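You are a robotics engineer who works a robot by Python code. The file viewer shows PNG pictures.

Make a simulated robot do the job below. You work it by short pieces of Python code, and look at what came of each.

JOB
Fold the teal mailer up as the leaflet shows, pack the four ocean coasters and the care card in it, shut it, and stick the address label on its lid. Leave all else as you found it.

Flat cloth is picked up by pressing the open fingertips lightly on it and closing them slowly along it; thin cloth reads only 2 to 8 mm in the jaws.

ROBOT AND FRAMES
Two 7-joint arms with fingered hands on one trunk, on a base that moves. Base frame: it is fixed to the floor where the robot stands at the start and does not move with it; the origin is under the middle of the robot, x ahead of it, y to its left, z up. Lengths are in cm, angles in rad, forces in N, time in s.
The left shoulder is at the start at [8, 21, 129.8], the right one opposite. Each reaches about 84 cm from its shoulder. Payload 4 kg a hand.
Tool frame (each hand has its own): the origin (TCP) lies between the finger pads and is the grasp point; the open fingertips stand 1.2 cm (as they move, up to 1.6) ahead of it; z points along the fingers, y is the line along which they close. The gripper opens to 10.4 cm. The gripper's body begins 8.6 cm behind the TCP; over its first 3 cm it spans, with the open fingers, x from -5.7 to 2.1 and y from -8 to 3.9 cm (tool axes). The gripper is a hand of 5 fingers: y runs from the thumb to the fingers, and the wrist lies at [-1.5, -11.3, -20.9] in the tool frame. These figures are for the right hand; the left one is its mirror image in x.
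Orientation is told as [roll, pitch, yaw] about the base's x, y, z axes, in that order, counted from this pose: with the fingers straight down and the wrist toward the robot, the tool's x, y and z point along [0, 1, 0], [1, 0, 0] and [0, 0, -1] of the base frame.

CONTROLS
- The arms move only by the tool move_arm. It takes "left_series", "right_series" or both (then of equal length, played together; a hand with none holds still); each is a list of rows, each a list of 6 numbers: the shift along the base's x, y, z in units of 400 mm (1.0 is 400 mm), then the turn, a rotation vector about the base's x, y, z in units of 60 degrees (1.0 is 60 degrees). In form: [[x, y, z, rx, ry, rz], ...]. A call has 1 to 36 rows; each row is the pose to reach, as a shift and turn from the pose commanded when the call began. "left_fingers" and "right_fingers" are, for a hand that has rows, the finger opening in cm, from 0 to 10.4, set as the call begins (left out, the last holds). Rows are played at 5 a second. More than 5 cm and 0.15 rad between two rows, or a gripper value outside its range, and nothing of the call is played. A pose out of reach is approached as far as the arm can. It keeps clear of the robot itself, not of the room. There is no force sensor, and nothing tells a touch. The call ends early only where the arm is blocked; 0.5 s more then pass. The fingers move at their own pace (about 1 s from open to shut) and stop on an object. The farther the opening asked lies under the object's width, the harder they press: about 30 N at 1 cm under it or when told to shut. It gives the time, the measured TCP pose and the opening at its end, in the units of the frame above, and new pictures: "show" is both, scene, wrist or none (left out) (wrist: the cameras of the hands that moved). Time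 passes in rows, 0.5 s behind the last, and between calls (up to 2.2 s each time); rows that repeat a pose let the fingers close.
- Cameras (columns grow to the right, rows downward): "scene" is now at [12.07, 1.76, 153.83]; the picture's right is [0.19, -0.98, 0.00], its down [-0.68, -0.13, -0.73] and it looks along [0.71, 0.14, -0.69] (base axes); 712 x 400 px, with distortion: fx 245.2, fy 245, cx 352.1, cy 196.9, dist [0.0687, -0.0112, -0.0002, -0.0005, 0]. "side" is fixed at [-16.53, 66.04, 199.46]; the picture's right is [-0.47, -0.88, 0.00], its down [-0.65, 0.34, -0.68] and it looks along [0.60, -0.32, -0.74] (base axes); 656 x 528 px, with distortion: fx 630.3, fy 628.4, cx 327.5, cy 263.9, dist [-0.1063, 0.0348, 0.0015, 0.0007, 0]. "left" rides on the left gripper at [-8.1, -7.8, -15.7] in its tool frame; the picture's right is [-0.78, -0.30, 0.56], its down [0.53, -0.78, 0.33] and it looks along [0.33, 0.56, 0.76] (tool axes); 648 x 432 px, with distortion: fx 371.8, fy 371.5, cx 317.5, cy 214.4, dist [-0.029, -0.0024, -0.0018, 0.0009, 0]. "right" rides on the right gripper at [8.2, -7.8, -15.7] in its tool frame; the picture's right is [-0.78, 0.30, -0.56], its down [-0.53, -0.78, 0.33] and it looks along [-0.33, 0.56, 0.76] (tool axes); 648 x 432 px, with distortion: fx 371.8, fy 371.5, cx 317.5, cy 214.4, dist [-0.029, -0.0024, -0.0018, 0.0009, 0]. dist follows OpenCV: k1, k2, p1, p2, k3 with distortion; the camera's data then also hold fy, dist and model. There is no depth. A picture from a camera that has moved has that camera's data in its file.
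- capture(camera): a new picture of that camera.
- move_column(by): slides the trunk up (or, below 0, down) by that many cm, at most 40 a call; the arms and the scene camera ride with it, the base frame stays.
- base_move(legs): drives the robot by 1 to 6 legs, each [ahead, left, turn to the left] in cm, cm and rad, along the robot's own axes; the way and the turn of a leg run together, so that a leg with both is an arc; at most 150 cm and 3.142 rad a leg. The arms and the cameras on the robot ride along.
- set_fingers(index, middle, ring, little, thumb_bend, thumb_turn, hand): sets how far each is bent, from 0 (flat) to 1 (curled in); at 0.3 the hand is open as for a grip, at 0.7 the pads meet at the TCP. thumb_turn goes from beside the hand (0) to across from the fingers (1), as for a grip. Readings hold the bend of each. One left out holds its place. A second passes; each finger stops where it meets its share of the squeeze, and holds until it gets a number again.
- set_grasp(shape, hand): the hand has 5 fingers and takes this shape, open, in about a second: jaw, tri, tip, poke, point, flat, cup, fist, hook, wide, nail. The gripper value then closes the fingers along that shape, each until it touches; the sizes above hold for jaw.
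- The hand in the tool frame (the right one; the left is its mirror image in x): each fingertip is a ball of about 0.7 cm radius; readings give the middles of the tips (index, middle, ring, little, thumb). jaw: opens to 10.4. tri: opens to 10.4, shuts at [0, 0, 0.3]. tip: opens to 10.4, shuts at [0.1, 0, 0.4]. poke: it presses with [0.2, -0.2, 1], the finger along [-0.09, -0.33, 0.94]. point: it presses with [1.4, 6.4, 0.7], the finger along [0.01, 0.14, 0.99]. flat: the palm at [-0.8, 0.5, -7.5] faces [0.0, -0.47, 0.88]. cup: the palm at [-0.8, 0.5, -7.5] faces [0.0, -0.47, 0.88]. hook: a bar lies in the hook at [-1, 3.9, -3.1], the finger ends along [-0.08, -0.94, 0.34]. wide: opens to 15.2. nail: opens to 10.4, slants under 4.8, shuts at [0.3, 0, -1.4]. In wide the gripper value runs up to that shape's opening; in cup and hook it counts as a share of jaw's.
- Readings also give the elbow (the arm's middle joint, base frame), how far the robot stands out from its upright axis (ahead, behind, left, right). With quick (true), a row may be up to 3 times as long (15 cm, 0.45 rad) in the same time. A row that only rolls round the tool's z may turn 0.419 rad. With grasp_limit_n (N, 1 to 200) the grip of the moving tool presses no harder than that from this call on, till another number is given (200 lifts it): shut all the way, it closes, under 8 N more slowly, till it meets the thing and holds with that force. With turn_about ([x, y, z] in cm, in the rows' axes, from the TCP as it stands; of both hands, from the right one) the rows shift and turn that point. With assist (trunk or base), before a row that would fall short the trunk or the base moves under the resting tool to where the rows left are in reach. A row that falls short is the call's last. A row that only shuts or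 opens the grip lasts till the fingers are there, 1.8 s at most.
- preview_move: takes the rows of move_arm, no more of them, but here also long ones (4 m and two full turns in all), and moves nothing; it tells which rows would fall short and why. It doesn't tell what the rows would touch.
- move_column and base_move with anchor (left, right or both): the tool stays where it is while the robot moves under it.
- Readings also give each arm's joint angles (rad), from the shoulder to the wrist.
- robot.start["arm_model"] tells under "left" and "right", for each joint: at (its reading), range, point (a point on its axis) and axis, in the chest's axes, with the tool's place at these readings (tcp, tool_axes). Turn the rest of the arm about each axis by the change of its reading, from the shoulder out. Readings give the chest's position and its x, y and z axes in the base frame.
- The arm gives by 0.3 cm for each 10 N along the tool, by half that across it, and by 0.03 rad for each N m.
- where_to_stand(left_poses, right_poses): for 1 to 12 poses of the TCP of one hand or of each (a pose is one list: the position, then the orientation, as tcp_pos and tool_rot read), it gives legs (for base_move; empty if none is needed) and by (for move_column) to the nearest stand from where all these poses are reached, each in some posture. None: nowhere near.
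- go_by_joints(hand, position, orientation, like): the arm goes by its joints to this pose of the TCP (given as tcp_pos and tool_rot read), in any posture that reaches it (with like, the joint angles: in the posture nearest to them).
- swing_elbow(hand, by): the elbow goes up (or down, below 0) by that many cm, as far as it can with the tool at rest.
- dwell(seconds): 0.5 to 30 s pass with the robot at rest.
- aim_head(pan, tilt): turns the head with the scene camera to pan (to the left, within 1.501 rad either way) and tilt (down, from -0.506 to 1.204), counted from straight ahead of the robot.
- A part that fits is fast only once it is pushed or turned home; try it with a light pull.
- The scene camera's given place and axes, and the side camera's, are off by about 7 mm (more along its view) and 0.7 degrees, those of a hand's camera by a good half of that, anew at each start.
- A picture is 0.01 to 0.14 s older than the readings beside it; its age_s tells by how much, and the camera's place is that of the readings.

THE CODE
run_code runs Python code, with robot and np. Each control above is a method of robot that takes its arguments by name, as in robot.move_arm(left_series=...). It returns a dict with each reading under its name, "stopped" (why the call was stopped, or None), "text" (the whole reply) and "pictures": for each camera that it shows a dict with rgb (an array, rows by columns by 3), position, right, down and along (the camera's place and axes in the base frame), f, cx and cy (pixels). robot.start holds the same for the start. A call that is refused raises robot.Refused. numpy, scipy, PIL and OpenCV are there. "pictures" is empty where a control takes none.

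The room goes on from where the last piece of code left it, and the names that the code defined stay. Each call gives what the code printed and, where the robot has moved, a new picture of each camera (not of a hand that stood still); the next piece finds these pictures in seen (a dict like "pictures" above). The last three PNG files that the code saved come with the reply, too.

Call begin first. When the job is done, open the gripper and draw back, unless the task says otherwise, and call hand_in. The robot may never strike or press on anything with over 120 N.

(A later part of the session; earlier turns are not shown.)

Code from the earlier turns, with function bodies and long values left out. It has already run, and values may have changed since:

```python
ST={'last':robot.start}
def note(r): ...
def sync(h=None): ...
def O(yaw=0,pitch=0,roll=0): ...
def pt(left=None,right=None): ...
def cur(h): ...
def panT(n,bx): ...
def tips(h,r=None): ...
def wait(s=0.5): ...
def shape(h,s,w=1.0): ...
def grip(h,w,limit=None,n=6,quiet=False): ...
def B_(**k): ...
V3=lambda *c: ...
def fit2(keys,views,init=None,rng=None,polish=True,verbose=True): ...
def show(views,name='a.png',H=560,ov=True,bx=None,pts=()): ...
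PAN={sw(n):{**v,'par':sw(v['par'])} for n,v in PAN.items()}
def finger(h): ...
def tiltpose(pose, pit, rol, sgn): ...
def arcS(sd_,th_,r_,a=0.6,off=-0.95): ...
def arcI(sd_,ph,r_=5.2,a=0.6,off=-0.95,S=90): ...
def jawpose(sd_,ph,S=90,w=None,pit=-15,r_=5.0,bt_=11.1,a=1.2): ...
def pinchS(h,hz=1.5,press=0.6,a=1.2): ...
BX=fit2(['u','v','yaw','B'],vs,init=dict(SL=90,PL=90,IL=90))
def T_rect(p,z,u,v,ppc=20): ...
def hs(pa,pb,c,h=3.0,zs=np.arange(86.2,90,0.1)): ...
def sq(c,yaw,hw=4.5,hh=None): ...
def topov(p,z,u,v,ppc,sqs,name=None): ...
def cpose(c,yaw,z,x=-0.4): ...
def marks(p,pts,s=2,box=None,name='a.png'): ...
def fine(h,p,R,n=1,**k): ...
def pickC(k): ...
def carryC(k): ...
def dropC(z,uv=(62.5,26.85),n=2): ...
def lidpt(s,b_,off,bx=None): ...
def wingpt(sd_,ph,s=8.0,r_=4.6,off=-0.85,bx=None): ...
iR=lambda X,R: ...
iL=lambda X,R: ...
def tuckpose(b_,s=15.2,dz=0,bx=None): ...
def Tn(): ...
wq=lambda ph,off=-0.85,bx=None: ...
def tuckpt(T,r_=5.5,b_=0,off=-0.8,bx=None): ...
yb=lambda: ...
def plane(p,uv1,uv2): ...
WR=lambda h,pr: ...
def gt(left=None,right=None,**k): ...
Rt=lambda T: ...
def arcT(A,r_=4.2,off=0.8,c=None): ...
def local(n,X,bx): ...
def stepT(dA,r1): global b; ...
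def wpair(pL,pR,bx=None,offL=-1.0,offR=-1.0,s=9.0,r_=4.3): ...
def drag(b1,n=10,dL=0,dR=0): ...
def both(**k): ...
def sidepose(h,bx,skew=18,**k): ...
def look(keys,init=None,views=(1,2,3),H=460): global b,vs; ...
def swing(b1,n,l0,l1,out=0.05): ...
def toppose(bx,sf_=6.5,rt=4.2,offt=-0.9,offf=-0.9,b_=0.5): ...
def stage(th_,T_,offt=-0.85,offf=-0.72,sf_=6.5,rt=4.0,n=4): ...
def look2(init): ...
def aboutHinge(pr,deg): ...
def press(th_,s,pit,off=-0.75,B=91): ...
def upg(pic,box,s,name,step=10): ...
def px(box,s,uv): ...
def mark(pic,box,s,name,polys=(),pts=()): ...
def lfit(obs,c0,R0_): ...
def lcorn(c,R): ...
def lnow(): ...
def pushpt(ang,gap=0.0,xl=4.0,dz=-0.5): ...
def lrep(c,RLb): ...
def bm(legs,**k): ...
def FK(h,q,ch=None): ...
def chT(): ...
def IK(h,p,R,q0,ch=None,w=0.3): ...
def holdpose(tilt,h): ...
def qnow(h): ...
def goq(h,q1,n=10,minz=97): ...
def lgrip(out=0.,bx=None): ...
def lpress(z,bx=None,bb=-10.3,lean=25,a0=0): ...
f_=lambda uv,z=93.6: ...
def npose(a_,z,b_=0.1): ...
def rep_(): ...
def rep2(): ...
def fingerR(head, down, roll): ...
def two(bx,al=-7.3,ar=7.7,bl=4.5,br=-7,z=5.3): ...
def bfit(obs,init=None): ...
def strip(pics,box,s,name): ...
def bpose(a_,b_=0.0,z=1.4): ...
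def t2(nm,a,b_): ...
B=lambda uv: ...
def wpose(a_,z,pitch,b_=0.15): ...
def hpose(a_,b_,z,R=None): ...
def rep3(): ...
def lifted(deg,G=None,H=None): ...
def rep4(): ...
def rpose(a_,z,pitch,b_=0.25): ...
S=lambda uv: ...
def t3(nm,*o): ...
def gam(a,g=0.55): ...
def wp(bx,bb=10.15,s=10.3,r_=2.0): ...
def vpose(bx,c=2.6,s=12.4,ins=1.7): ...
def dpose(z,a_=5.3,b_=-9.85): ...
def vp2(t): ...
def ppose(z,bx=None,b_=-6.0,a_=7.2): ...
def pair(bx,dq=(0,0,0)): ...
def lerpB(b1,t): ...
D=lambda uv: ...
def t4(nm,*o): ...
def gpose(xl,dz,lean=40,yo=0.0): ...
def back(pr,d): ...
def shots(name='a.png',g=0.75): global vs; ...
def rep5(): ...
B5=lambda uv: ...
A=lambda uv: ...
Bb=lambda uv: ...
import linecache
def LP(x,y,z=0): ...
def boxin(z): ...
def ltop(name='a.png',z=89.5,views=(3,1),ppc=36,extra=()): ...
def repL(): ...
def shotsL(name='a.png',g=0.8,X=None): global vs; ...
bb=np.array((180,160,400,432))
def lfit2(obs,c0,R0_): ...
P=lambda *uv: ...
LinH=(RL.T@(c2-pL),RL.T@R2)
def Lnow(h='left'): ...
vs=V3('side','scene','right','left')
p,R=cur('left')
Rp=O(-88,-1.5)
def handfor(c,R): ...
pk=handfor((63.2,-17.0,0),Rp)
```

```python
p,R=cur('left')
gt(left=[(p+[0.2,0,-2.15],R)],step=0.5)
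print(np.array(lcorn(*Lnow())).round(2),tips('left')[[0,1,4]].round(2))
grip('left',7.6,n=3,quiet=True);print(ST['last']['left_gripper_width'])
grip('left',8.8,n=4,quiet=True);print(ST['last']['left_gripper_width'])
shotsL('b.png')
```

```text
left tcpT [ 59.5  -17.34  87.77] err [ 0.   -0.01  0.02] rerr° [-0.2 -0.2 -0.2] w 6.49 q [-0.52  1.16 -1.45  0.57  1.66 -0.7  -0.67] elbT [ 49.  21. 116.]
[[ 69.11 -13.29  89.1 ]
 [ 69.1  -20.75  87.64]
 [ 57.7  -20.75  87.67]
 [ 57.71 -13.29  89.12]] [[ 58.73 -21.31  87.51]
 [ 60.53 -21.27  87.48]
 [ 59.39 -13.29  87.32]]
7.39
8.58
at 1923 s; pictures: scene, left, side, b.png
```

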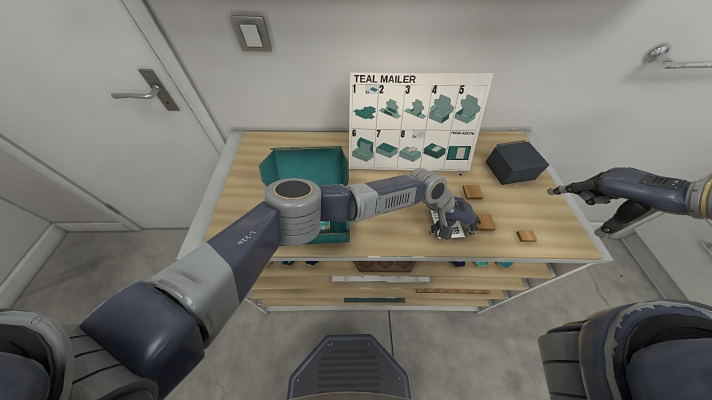

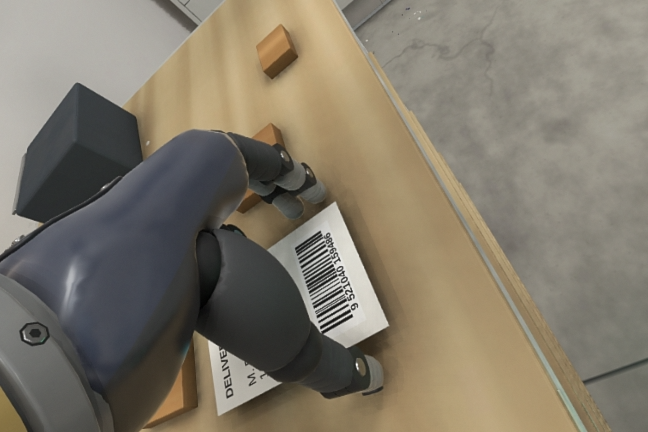

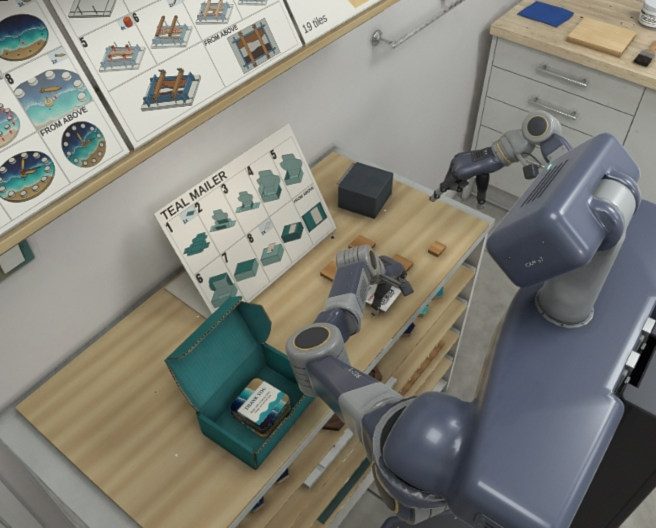

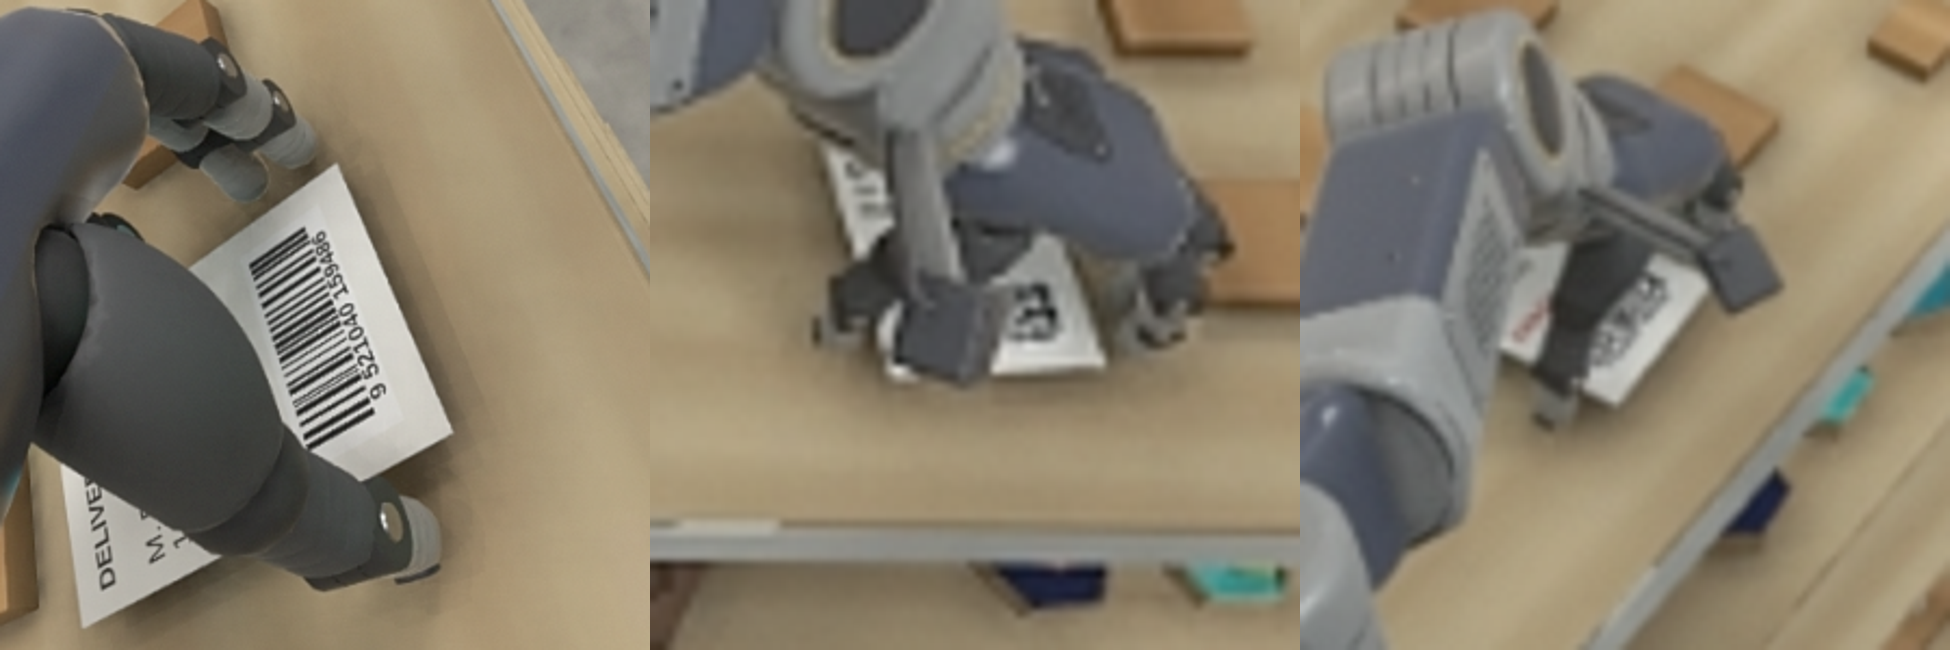

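```python
p,R=cur('left')
gt(left=[(p+[0,0,4],R)],step=1.0,quiet=True)
gt(left=[(p+[-2,3,14],R),((54,10,104),O(-80,0)),((54,42,104),O(-70,0))],grasp_limit_n=200)
vs=V3('side','scene','right','left')
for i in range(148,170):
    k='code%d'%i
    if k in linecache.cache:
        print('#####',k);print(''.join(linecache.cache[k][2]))
```

```text
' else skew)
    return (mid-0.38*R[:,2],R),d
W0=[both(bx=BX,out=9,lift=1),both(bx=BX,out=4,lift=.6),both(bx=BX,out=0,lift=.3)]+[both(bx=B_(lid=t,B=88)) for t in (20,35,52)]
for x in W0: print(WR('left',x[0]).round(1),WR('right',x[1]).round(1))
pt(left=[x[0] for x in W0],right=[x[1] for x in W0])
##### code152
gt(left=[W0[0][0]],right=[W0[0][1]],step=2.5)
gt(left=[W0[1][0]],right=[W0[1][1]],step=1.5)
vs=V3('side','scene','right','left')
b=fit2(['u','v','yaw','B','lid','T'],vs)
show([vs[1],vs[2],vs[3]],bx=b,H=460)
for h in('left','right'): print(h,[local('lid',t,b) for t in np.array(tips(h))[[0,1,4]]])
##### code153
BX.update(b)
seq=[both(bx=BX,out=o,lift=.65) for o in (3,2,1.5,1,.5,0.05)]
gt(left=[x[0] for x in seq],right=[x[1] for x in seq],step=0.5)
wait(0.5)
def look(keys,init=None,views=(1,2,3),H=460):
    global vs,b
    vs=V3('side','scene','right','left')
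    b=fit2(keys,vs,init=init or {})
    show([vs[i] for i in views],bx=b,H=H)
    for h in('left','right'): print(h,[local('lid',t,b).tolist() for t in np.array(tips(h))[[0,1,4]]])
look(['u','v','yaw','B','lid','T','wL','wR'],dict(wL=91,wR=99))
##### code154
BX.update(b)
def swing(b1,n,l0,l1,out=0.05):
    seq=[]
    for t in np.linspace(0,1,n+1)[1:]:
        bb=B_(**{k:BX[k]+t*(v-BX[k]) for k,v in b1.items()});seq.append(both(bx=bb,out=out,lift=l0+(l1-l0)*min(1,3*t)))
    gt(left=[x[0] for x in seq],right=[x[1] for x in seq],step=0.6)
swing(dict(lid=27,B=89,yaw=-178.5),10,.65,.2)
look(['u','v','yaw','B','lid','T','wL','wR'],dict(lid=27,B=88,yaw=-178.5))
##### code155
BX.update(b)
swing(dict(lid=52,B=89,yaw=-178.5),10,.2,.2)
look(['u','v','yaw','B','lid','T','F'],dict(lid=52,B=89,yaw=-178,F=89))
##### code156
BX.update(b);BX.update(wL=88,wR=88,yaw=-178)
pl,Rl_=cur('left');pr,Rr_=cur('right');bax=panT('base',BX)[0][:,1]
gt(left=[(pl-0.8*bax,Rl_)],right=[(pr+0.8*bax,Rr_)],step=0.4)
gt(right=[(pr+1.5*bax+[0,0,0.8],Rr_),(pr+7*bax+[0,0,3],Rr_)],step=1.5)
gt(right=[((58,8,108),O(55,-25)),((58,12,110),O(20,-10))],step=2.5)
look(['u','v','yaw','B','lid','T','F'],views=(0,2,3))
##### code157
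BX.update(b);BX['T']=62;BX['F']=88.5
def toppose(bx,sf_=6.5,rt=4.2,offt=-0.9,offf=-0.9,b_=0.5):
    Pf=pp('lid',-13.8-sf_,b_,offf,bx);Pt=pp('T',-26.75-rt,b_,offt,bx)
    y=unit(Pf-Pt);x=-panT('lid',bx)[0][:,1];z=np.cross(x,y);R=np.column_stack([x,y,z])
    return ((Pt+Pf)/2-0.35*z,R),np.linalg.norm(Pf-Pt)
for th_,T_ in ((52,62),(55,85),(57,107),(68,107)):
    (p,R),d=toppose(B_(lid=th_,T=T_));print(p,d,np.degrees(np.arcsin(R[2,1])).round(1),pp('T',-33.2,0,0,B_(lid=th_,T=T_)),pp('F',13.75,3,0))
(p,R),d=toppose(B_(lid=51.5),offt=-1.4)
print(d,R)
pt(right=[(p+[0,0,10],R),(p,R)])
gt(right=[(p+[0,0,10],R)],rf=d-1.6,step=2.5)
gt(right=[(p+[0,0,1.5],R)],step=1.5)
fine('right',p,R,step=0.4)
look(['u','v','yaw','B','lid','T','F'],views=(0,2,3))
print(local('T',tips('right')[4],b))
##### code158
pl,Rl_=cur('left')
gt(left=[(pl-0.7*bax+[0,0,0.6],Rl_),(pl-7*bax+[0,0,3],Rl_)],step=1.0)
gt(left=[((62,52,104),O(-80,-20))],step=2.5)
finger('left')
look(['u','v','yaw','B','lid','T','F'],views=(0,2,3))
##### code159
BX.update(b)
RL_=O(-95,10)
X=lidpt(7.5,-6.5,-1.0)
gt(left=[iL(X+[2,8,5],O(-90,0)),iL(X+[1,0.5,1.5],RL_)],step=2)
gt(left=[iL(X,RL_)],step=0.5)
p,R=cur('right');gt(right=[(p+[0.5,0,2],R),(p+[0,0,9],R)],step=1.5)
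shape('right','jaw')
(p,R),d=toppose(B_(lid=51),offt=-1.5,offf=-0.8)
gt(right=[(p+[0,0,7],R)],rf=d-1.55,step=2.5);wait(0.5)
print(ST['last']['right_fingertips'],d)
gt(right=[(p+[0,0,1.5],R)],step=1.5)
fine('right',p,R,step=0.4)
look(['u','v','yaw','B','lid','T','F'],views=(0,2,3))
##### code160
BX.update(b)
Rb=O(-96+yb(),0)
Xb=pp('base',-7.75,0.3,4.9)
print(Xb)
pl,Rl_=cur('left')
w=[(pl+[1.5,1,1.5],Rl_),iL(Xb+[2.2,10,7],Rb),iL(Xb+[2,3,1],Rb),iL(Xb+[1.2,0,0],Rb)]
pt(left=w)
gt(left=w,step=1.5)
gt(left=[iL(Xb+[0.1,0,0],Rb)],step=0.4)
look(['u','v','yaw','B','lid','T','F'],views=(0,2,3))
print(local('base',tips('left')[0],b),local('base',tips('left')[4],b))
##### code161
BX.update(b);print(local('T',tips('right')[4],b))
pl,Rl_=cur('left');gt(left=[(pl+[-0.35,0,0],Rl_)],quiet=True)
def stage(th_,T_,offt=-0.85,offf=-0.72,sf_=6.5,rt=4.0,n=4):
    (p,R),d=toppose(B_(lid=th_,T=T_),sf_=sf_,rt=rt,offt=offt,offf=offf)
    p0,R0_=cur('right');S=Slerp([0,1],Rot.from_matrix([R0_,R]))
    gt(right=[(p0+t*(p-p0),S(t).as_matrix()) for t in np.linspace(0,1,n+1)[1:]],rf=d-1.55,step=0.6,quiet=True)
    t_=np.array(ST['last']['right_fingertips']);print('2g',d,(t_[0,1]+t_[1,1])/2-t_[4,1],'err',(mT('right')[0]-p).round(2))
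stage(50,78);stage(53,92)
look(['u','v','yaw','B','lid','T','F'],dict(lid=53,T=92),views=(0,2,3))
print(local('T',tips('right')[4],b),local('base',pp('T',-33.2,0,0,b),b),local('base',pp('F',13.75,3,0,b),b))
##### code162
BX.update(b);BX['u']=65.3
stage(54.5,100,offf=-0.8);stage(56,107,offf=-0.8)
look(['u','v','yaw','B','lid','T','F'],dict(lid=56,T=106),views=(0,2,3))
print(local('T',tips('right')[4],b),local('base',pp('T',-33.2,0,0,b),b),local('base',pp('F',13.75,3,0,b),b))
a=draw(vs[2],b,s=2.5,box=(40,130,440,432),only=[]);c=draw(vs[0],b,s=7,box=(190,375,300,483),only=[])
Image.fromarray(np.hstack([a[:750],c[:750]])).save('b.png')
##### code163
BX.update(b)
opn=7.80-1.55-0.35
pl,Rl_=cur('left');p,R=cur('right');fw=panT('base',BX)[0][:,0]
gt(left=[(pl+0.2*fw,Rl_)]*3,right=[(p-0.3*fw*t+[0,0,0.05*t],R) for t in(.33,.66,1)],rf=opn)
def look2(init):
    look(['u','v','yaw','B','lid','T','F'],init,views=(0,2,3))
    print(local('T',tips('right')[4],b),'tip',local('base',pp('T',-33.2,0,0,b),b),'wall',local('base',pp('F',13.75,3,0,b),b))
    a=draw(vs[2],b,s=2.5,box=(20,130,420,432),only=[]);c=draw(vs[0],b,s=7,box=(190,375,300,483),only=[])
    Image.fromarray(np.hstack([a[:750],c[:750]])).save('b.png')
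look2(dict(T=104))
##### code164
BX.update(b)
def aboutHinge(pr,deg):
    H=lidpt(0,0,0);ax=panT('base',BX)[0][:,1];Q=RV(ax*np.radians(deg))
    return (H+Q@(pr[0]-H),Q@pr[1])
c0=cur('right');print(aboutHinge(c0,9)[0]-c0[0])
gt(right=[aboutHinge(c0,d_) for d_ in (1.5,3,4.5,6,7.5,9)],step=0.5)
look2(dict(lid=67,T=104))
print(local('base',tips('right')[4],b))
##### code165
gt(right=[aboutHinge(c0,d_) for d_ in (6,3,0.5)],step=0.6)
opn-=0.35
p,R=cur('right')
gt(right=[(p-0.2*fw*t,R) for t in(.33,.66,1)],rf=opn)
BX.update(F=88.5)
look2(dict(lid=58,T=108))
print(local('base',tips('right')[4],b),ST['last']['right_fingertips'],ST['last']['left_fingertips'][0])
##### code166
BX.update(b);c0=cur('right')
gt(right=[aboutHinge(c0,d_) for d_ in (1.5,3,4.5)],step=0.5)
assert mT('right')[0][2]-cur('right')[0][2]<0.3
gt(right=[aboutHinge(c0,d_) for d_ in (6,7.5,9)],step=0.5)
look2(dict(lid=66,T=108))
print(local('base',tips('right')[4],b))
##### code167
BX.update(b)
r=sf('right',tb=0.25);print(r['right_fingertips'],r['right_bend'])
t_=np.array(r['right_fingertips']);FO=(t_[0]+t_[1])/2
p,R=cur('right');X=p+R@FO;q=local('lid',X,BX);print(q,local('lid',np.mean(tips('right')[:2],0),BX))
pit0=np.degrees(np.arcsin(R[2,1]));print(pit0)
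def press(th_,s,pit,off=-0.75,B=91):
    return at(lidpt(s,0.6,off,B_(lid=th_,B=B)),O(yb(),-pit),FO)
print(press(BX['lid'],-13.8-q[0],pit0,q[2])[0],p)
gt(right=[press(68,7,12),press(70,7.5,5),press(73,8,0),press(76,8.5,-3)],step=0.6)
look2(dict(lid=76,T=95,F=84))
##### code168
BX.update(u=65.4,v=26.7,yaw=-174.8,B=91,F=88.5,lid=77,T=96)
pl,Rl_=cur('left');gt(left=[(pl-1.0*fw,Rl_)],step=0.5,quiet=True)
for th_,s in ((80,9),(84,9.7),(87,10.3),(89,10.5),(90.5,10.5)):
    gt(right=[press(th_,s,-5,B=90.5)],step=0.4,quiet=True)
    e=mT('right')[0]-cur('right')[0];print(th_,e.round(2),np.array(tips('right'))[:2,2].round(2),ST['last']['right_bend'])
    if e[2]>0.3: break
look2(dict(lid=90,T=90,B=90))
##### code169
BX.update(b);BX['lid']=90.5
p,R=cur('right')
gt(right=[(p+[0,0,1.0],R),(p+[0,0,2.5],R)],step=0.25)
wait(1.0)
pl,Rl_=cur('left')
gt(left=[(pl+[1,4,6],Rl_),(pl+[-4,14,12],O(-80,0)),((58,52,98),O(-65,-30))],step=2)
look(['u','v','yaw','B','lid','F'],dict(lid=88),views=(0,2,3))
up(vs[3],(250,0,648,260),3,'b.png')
at 1929 s; pictures: scene, left, side
```

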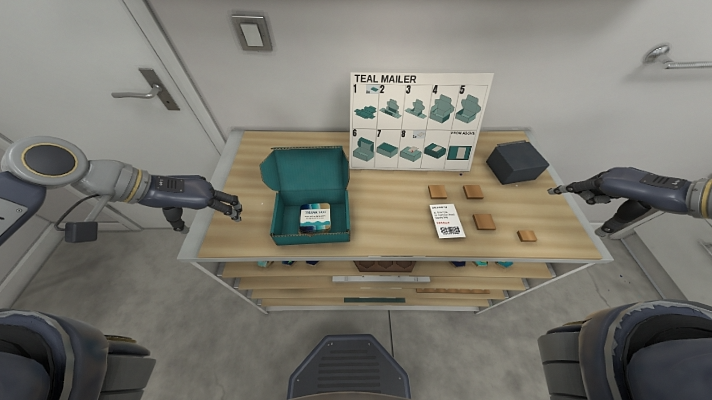

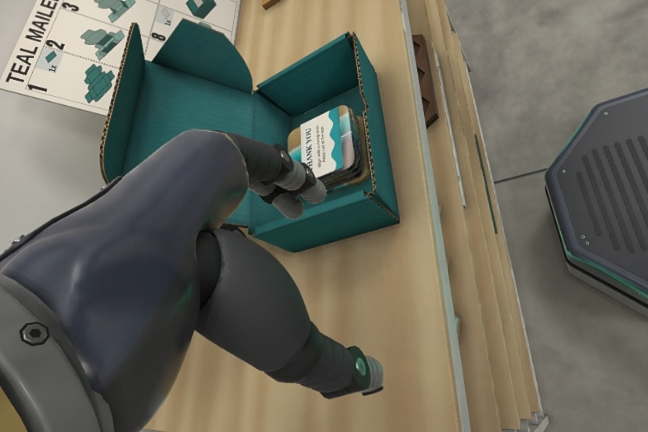

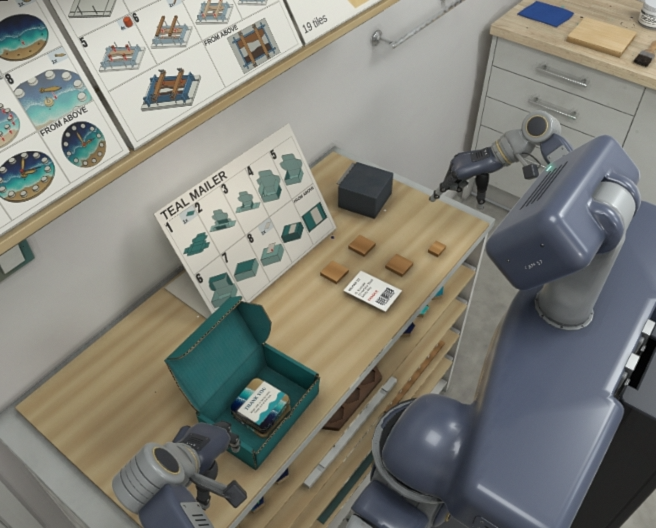

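```python
gt(left=[((54,42,114),O(-70,0))],right=[((54,-28,116),O(55,-10))],step=3,grasp_limit_n=200)
bm([[0,12,0]])
r=robot.move_column(by=-8);note(r);sync();print(r['chest position'])
shape('right','tri')
vs=V3('side','scene','right','left')
b=fit2(['u','v','yaw','B','lid','T','wL','wR','F'],vs)
show([vs[0],vs[1],vs[3]],bx=b,H=460)
print(cur('left')[0],cur('right')[0])
```

```text
left tcpT [ 53.97  42.01 114.16] err [-0.03  0.01  0.16] rerr° [-0.1 -0.  -0.1] w 8.58 q [ 1.51  1.58 -1.31  1.8   2.15 -1.42 -0.9 ] elbT [ 24.  64. 128.]
  right tcpT [ 54.15 -27.86 116.13] err [0.15 0.14 0.13] rerr° [-0.1  0.1  0.1] w 9.46 q [ 1.6   1.28 -0.99  1.55  1.97 -1.7  -0.93] elbT [ 22. -37. 119.]
None [16.3 24.6  0. ] -0.1 [ 54.2 -15.7 116.3] [ 53.9  54.  114.2]
[4.25, 29.12, 120.03]
{'u': 63.25, 'v': 22.57, 'yaw': -177.65, 'B': 82.45, 'lid': -18.15, 'T': 77.66, 'wL': 69.0, 'wR': 75.53, 'F': 88.34} score 611
side box (152, 284, 330, 481) scale 2.34 x0 0
scene box (290, 108, 411, 244) scale 3.38 x0 420
left box (0, 0, 648, 432) scale 1.06 x0 834
[ 53.82  54.03 106.36] [ 54.27 -15.99 108.26]
at 1936 s; pictures: scene, right, left, side, a.png
```

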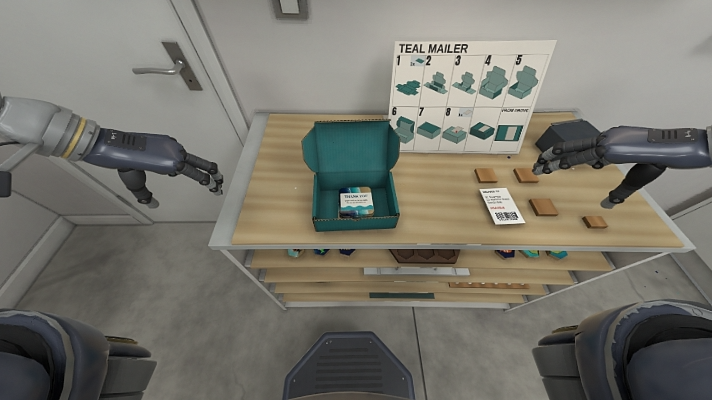

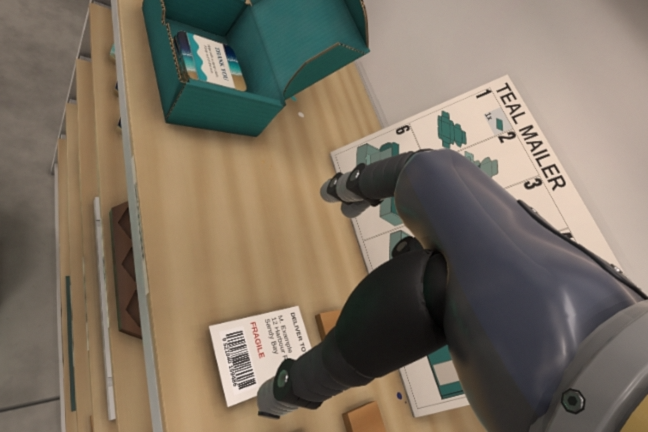

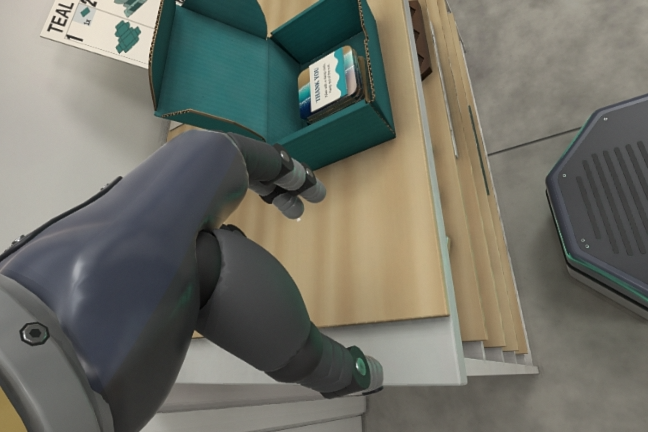

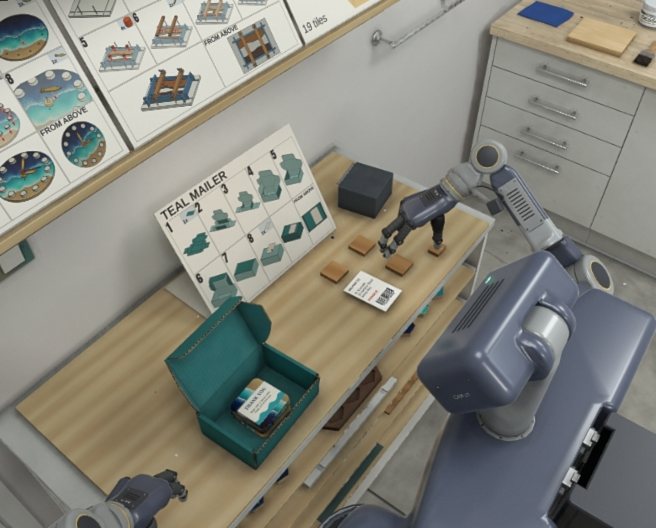

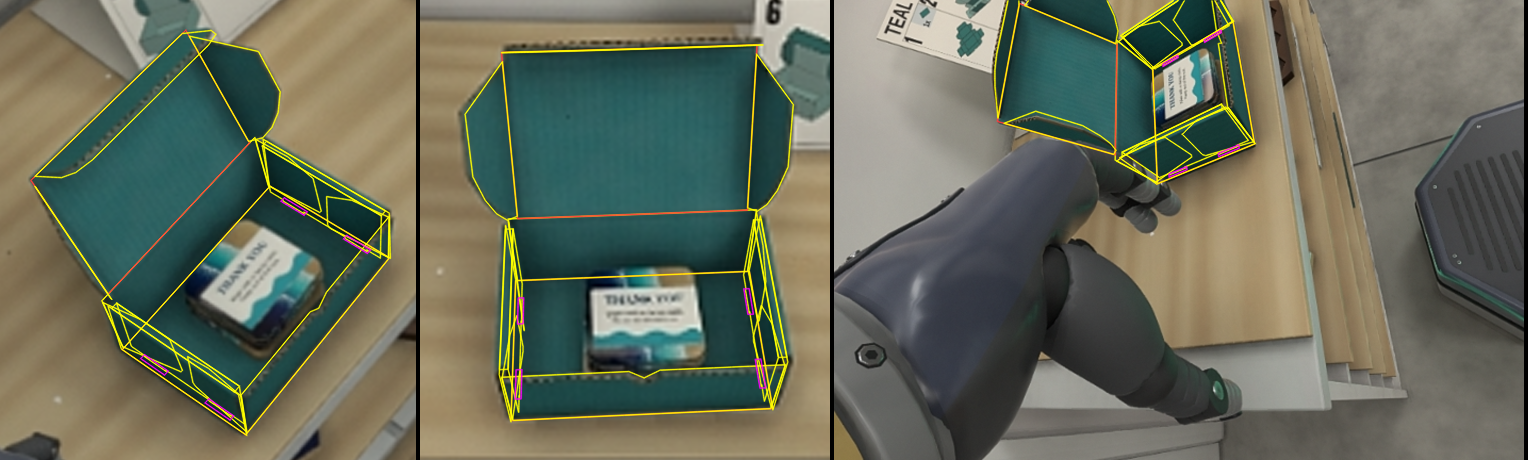

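```python
BX.update(b)
b2=fit2(['T','F','lid','B'],vs,init=dict(T=70,F=85));
TT=75
(pR,RR),dd=sidepose('right',BX,T=TT);print(dd)
gt(left=[cur('left')],right=[cur('right')],lf=dd-1.62,rf=dd-1.62,grasp_limit_n=200,quiet=True);r=wait(1.0)
print(r['left_fingertips'],r['right_fingertips'])
W0=[both(bx=BX,out=9,lift=1,T=TT),both(bx=BX,out=4,lift=.6,T=TT),both(bx=BX,out=0,lift=.3,T=TT)]+[both(bx=B_(lid=t,B=88),T=TT) for t in (0,20,35,52)]
for x in W0: print(x[0][0].round(1),WR('left',x[0]).round(1),x[1][0].round(1),WR('right',x[1]).round(1))
print(W0[0][0][1].round(2),W0[0][1][1].round(2))
pt(left=[x[0] for x in W0],right=[x[1] for x in W0])
```

```text
{'T': 78.09, 'F': 88.48, 'lid': -18.17, 'B': 82.52} score 611
6.612337262296547
[[-0.79, 3.23, 0.38], [0.9, 3.24, 0.41], [2.46, -0.7, -5.48], [3.77, -0.84, -6.16], [0.05, -3.33, 0.37]] [[0.91, 3.21, 0.35], [-0.89, 3.2, 0.46], [-2.46, -0.74, -5.56], [-3.72, -0.95, -6.13], [-0.01, -3.36, 0.23]]
[ 74.2  40.9 104.8] [ 69.6  63.8 109. ] [ 75.7   5.2 104.8] [ 73. -18. 109.]
[ 74.1  35.9 104.7] [ 69.4  58.8 108.9] [ 75.1  10.2 104.7] [ 72.4 -13.1 108.9]
[ 73.9  31.8 104.6] [ 69.3  54.8 108.8] [ 74.7  14.2 104.6] [ 71.9  -9.1 108.8]
[ 68.2  31.6 104.9] [ 62.2  54.5 107.3] [ 68.9  14.  104.9] [ 64.8  -9.4 107.3]
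[ 64.4  31.5 103.7] [ 57.9  54.4 104.1] [ 65.1  13.8 103.7] [ 60.5  -9.5 104.1]
[ 61.9  31.4 101.9] [ 55.5  54.3 100.9] [ 62.7  13.7 101.9] [ 58.1  -9.6 100.9]
[59.8 31.3 99.2] [53.9 54.2 96.7] [60.5 13.6 99.2] [56.5 -9.7 96.7]
[[ 0.37  0.9  -0.24]
 [ 0.3  -0.36 -0.88]
 [-0.88  0.25 -0.4 ]] [[-0.39  0.87 -0.31]
 [ 0.27  0.43  0.86]
 [ 0.88  0.25 -0.4 ]]
every row is in reach
left fingertips at the last pose, as now bent (base frame): [[40.8, 52.0, 101.8], [42.0, 53.2, 102.0], [38.5, 59.3, 100.8], [38.8, 60.7, 101.2], [40.3, 54.9, 96.0]]
right fingertips at the last pose, as now bent (base frame): [[47.1, 39.6, 101.7], [48.9, 40.0, 102.0], [52.0, 33.4, 100.8], [53.2, 33.0, 101.0], [49.4, 37.5, 95.9]]
at 1939 s; pictures: scene, right, left, side
```

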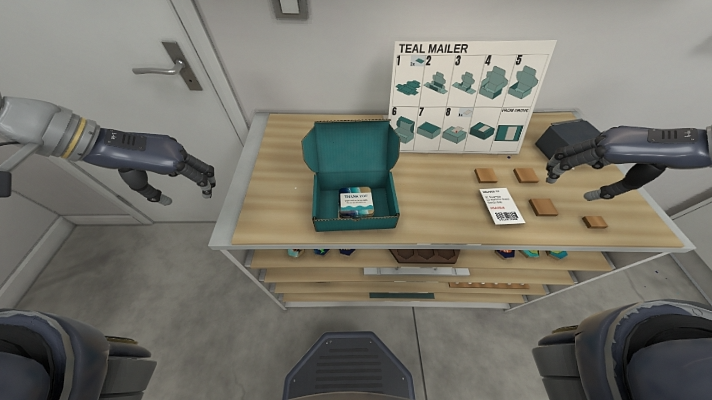

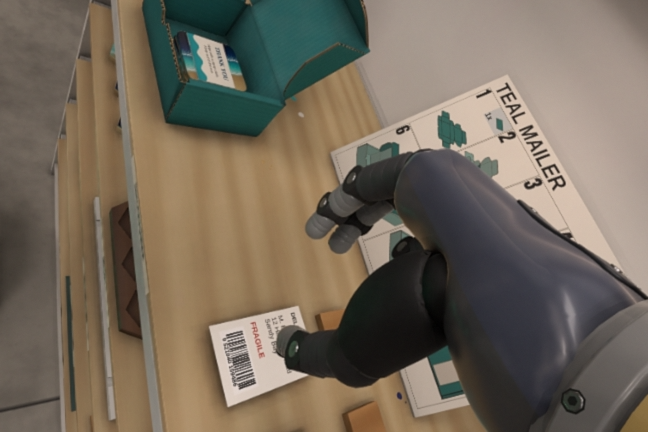

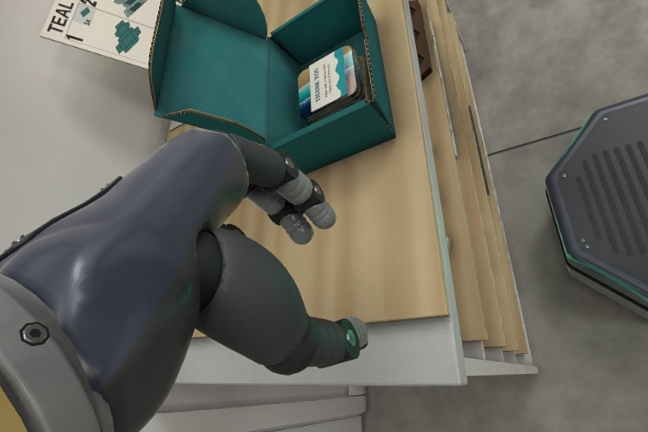

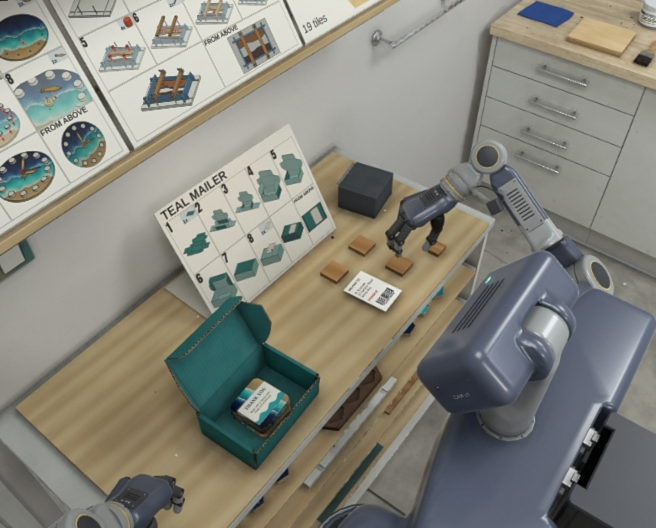

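```python
TT=77
W0=[both(bx=BX,out=9,lift=1,T=TT),both(bx=BX,out=4,lift=.6,T=TT)]
gt(left=[(W0[0][0][0]+[-6,3,1],W0[0][0][1]),W0[0][0]],right=[(W0[0][1][0]+[-6,-3,1],W0[0][1][1]),W0[0][1]],step=2.5)
gt(left=[W0[1][0]],right=[W0[1][1]],step=1.5)
look(['u','v','yaw','B','lid','T'])
```

```text
left tcpT [ 74.38  40.78 104.81] err [ 0.15 -0.09 -0.01] rerr° [0.  0.3 0.1] w 4.95 q [ 0.9   1.16 -1.28  1.05  2.44 -1.13 -0.36] elbT [ 40.  68. 107.]
  right tcpT [ 75.82   5.22 104.43] err [ 0.12 -0.02 -0.39] rerr° [-0.3 -0.2  0.1] w 4.98 q [ 0.75  1.15 -1.04  0.76  2.3  -1.41 -0.42] elbT [ 43. -16. 107.]
  left tcpT [ 74.01  35.7  104.53] err [-0.05 -0.16 -0.17] rerr° [0.  0.3 0.1] w 4.95 q [ 0.86  1.12 -1.3   1.16  2.39 -1.   -0.29] elbT [ 40.  67. 107.]
  right tcpT [ 74.97  10.16 104.44] err [-0.15 -0.06 -0.26] rerr° [-0.3 -0.2  0.1] w 4.98 q [ 0.75  1.1  -1.08  0.93  2.28 -1.27 -0.34] elbT [ 42. -16. 105.]
{'u': 63.27, 'v': 22.52, 'yaw': -177.4, 'B': 83.23, 'lid': -19.95, 'T': 77.79} score 560
scene box (290, 107, 411, 244) scale 3.36 x0 0
right box (0, 0, 648, 432) scale 1.06 x0 411
left box (0, 0, 648, 432) scale 1.06 x0 1105
left [[-27.75, -10.84, 0.03], [-26.69, -11.29, -1.21], [-23.17, -13.69, 3.87]]
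right [[-27.66, 11.05, 0.28], [-26.5, 11.48, -1.03], [-23.06, 14.0, 4.04]]
at 1944 s; pictures: scene, right, left, side, a.png
```

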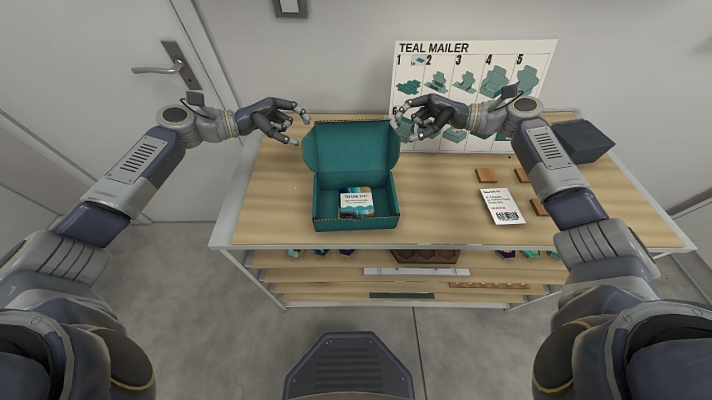

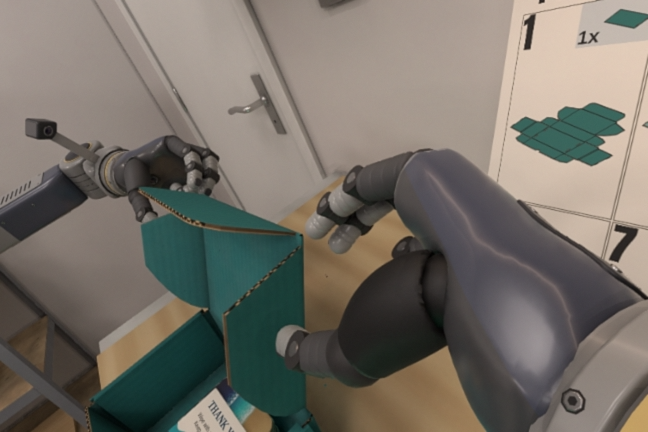

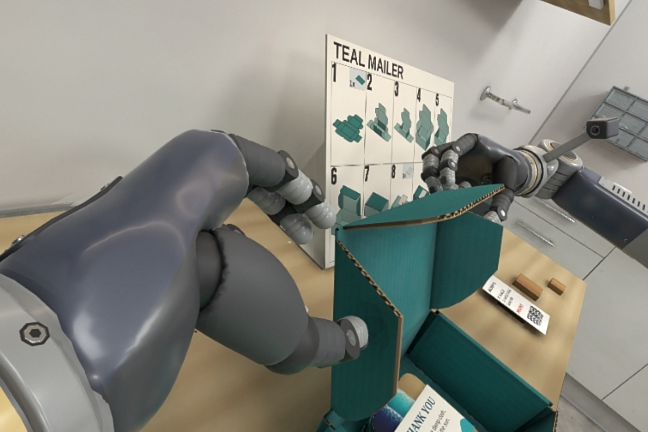

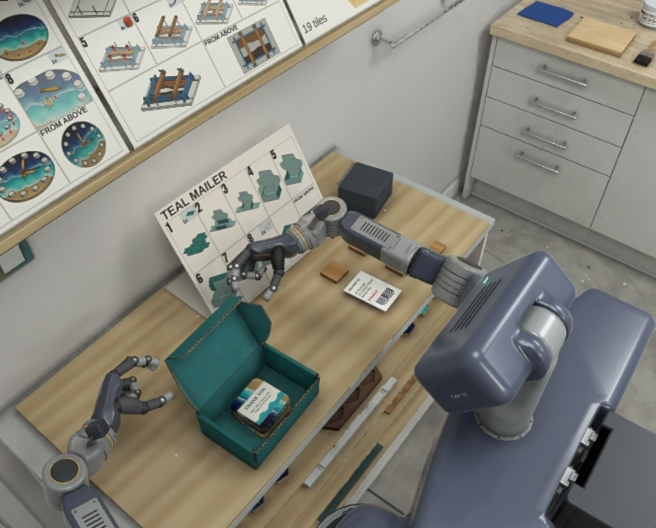

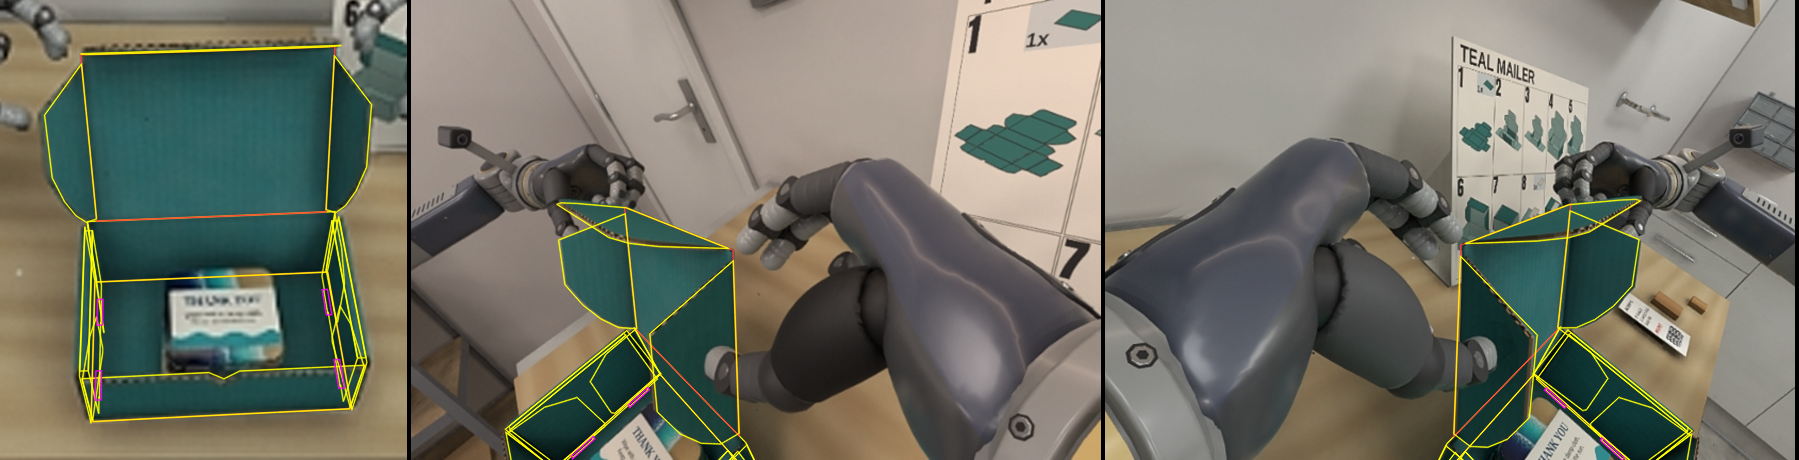

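```python
BX.update(b)
b=fit2(['T','lid','B'],vs,init=dict(T=67));BX.update(b)
TT=70
seq=[both(bx=BX,out=o,lift=.65,T=TT) for o in (3,2,1.5,1,.5,0.05)]
gt(left=[x[0] for x in seq],right=[x[1] for x in seq],step=0.5)
wait(0.5)
look(['u','v','yaw','B','lid','T','wL','wR'],dict(wL=92,wR=94))
```

```text
{'T': 77.96, 'lid': -20.55, 'B': 83.52} score 561
  left tcpT [ 74.45  31.83 104.57] err [ 0.05 -0.09 -0.11] rerr° [0.2 0.2 0.2] w 5.11 q [ 0.8   1.12 -1.32  1.2   2.36 -0.9  -0.25] elbT [ 42.  66. 107.]
  right tcpT [ 75.3   14.29 104.52] err [ 0.1   0.12 -0.16] rerr° [-0.1  0.1  0.1] w 4.98 q [ 0.71  1.09 -1.1   0.99  2.27 -1.18 -0.29] elbT [ 43. -15. 105.]
{'u': 63.27, 'v': 22.53, 'yaw': -177.8, 'B': 83.39, 'lid': -21.03, 'T': 79.05, 'wL': 97.43, 'wR': 90.35} score 498
scene box (300, 109, 410, 244) scale 3.41 x0 0
right box (0, 0, 648, 432) scale 1.06 x0 379
left box (0, 0, 648, 432) scale 1.06 x0 1073
left [[-27.87, -7.08, 0.05], [-26.82, -7.53, -1.19], [-23.34, -9.89, 3.86]]
right [[-27.91, 7.12, -0.08], [-26.74, 7.54, -1.39], [-23.32, 10.11, 3.66]]
at 1947 s; pictures: scene, right, left, side, a.png
```

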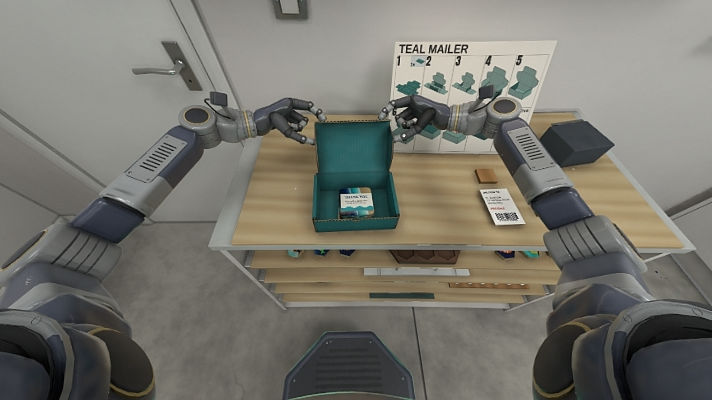

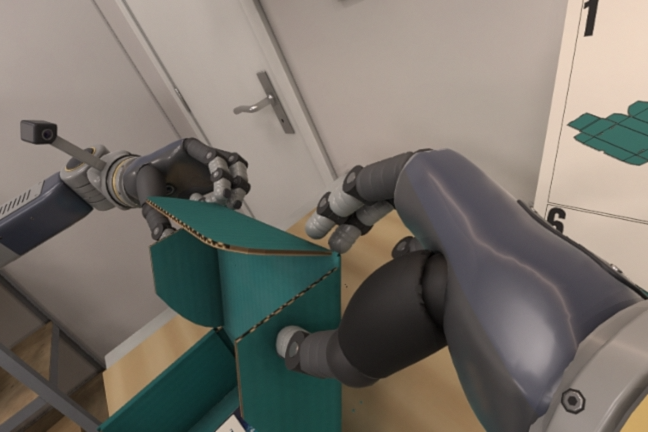

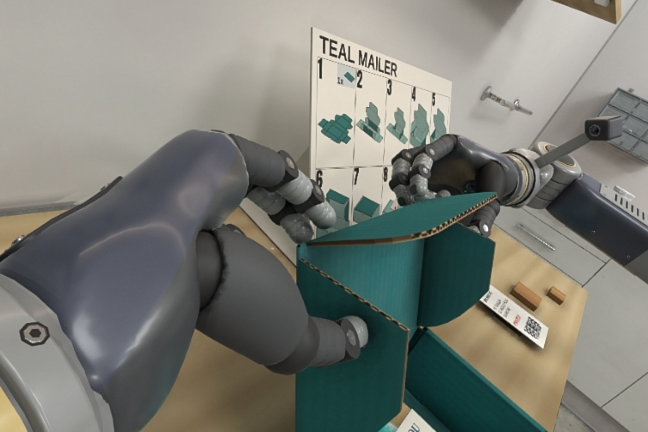

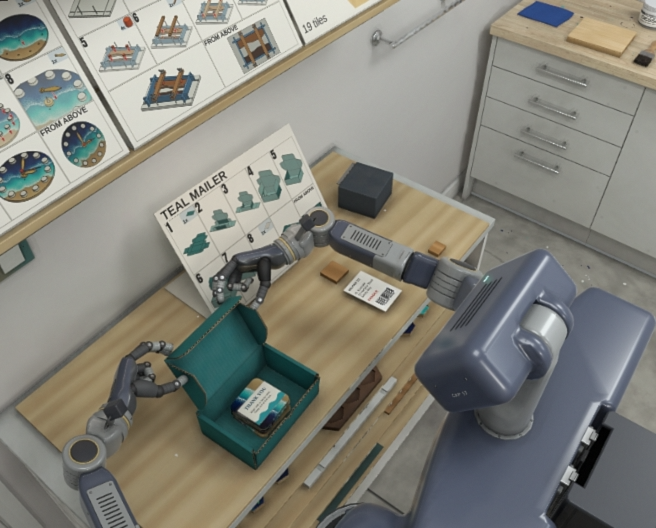

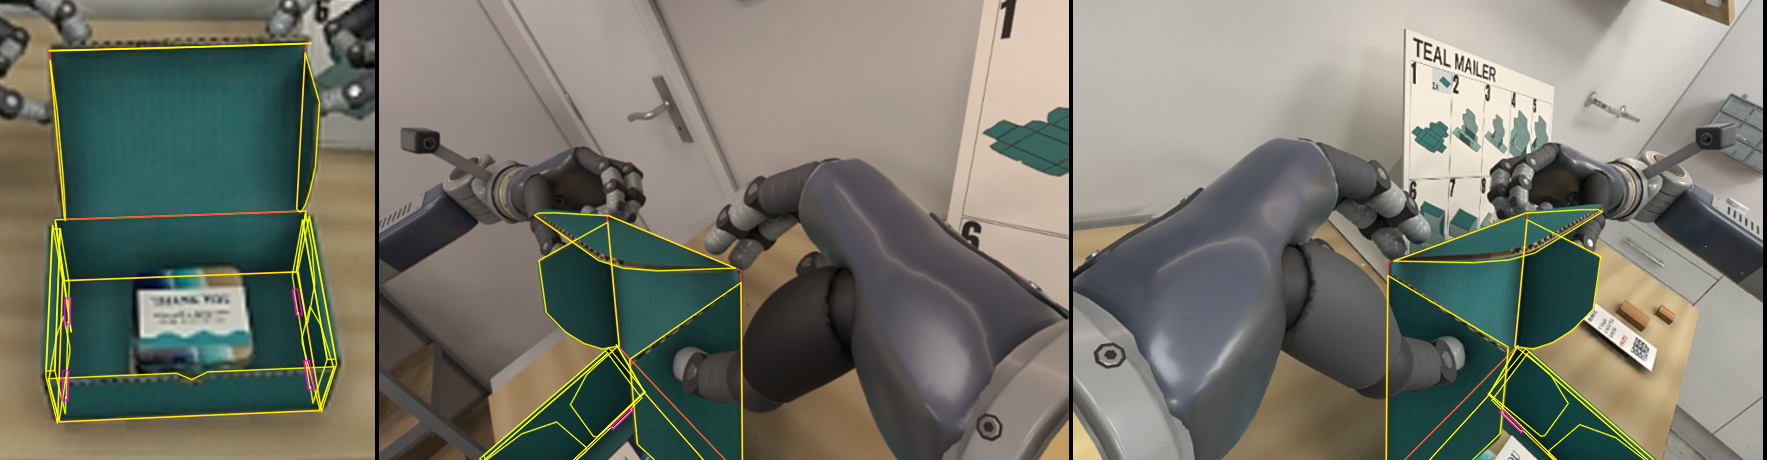

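```python
BX.update(b);TT=76
def swing2(b1,n,l0,l1,oL=0.05,oR=-0.25):
    L_=[];R_=[]
    for t in np.linspace(0,1,n+1)[1:]:
        bb_=B_(**{k:BX[k]+(min(1,2*t) if k=='B' else t)*(v-BX[k]) for k,v in b1.items()});lf_=l0+(l1-l0)*min(1,3*t)
        L_.append(sidepose('left',bb_,out=oL,lift=lf_,T=TT)[0]);R_.append(sidepose('right',bb_,out=oR,lift=lf_,T=TT)[0])
    gt(left=L_,right=R_,step=0.6)
gt(right=[sidepose('right',BX,out=-0.25,lift=.65,T=TT)[0]],step=0.3,quiet=True)
swing2(dict(lid=10,B=88),12,.65,.3)
look(['u','v','yaw','B','lid','T','wL','wR'],dict(lid=9,B=88,wL=96,wR=94))
```

```text
left tcpT [ 66.67  31.49 104.52] err [ 0.18 -0.05 -0.17] rerr° [-0.1  0.1  0.2] w 5.04 q [ 1.07  0.8  -1.3   1.58  2.23 -0.85 -0.79] elbT [33. 65. 99.]
  right tcpT [ 67.07  14.12 104.46] err [-0.09  0.03 -0.23] rerr° [-0.2 -0.2 -0.1] w 4.97 q [ 0.98  0.75 -1.05  1.44  2.15 -1.14 -0.78] elbT [ 34. -14.  97.]
{'u': 63.3, 'v': 22.47, 'yaw': -177.72, 'B': 86.05, 'lid': 13.96, 'T': 80.23, 'wL': 96.92, 'wR': 93.83} score 538
scene box (300, 128, 410, 244) scale 3.97 x0 0
right box (0, 0, 648, 432) scale 1.06 x0 440
left box (0, 0, 648, 432) scale 1.06 x0 1134
left [[-27.55, -7.06, -0.23], [-26.44, -7.52, -1.41], [-23.29, -9.9, 3.81]]
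right [[-27.51, 6.69, 0.1], [-26.39, 7.09, -1.07], [-23.22, 9.62, 4.17]]
at 1951 s; pictures: scene, right, left, side, a.png
```

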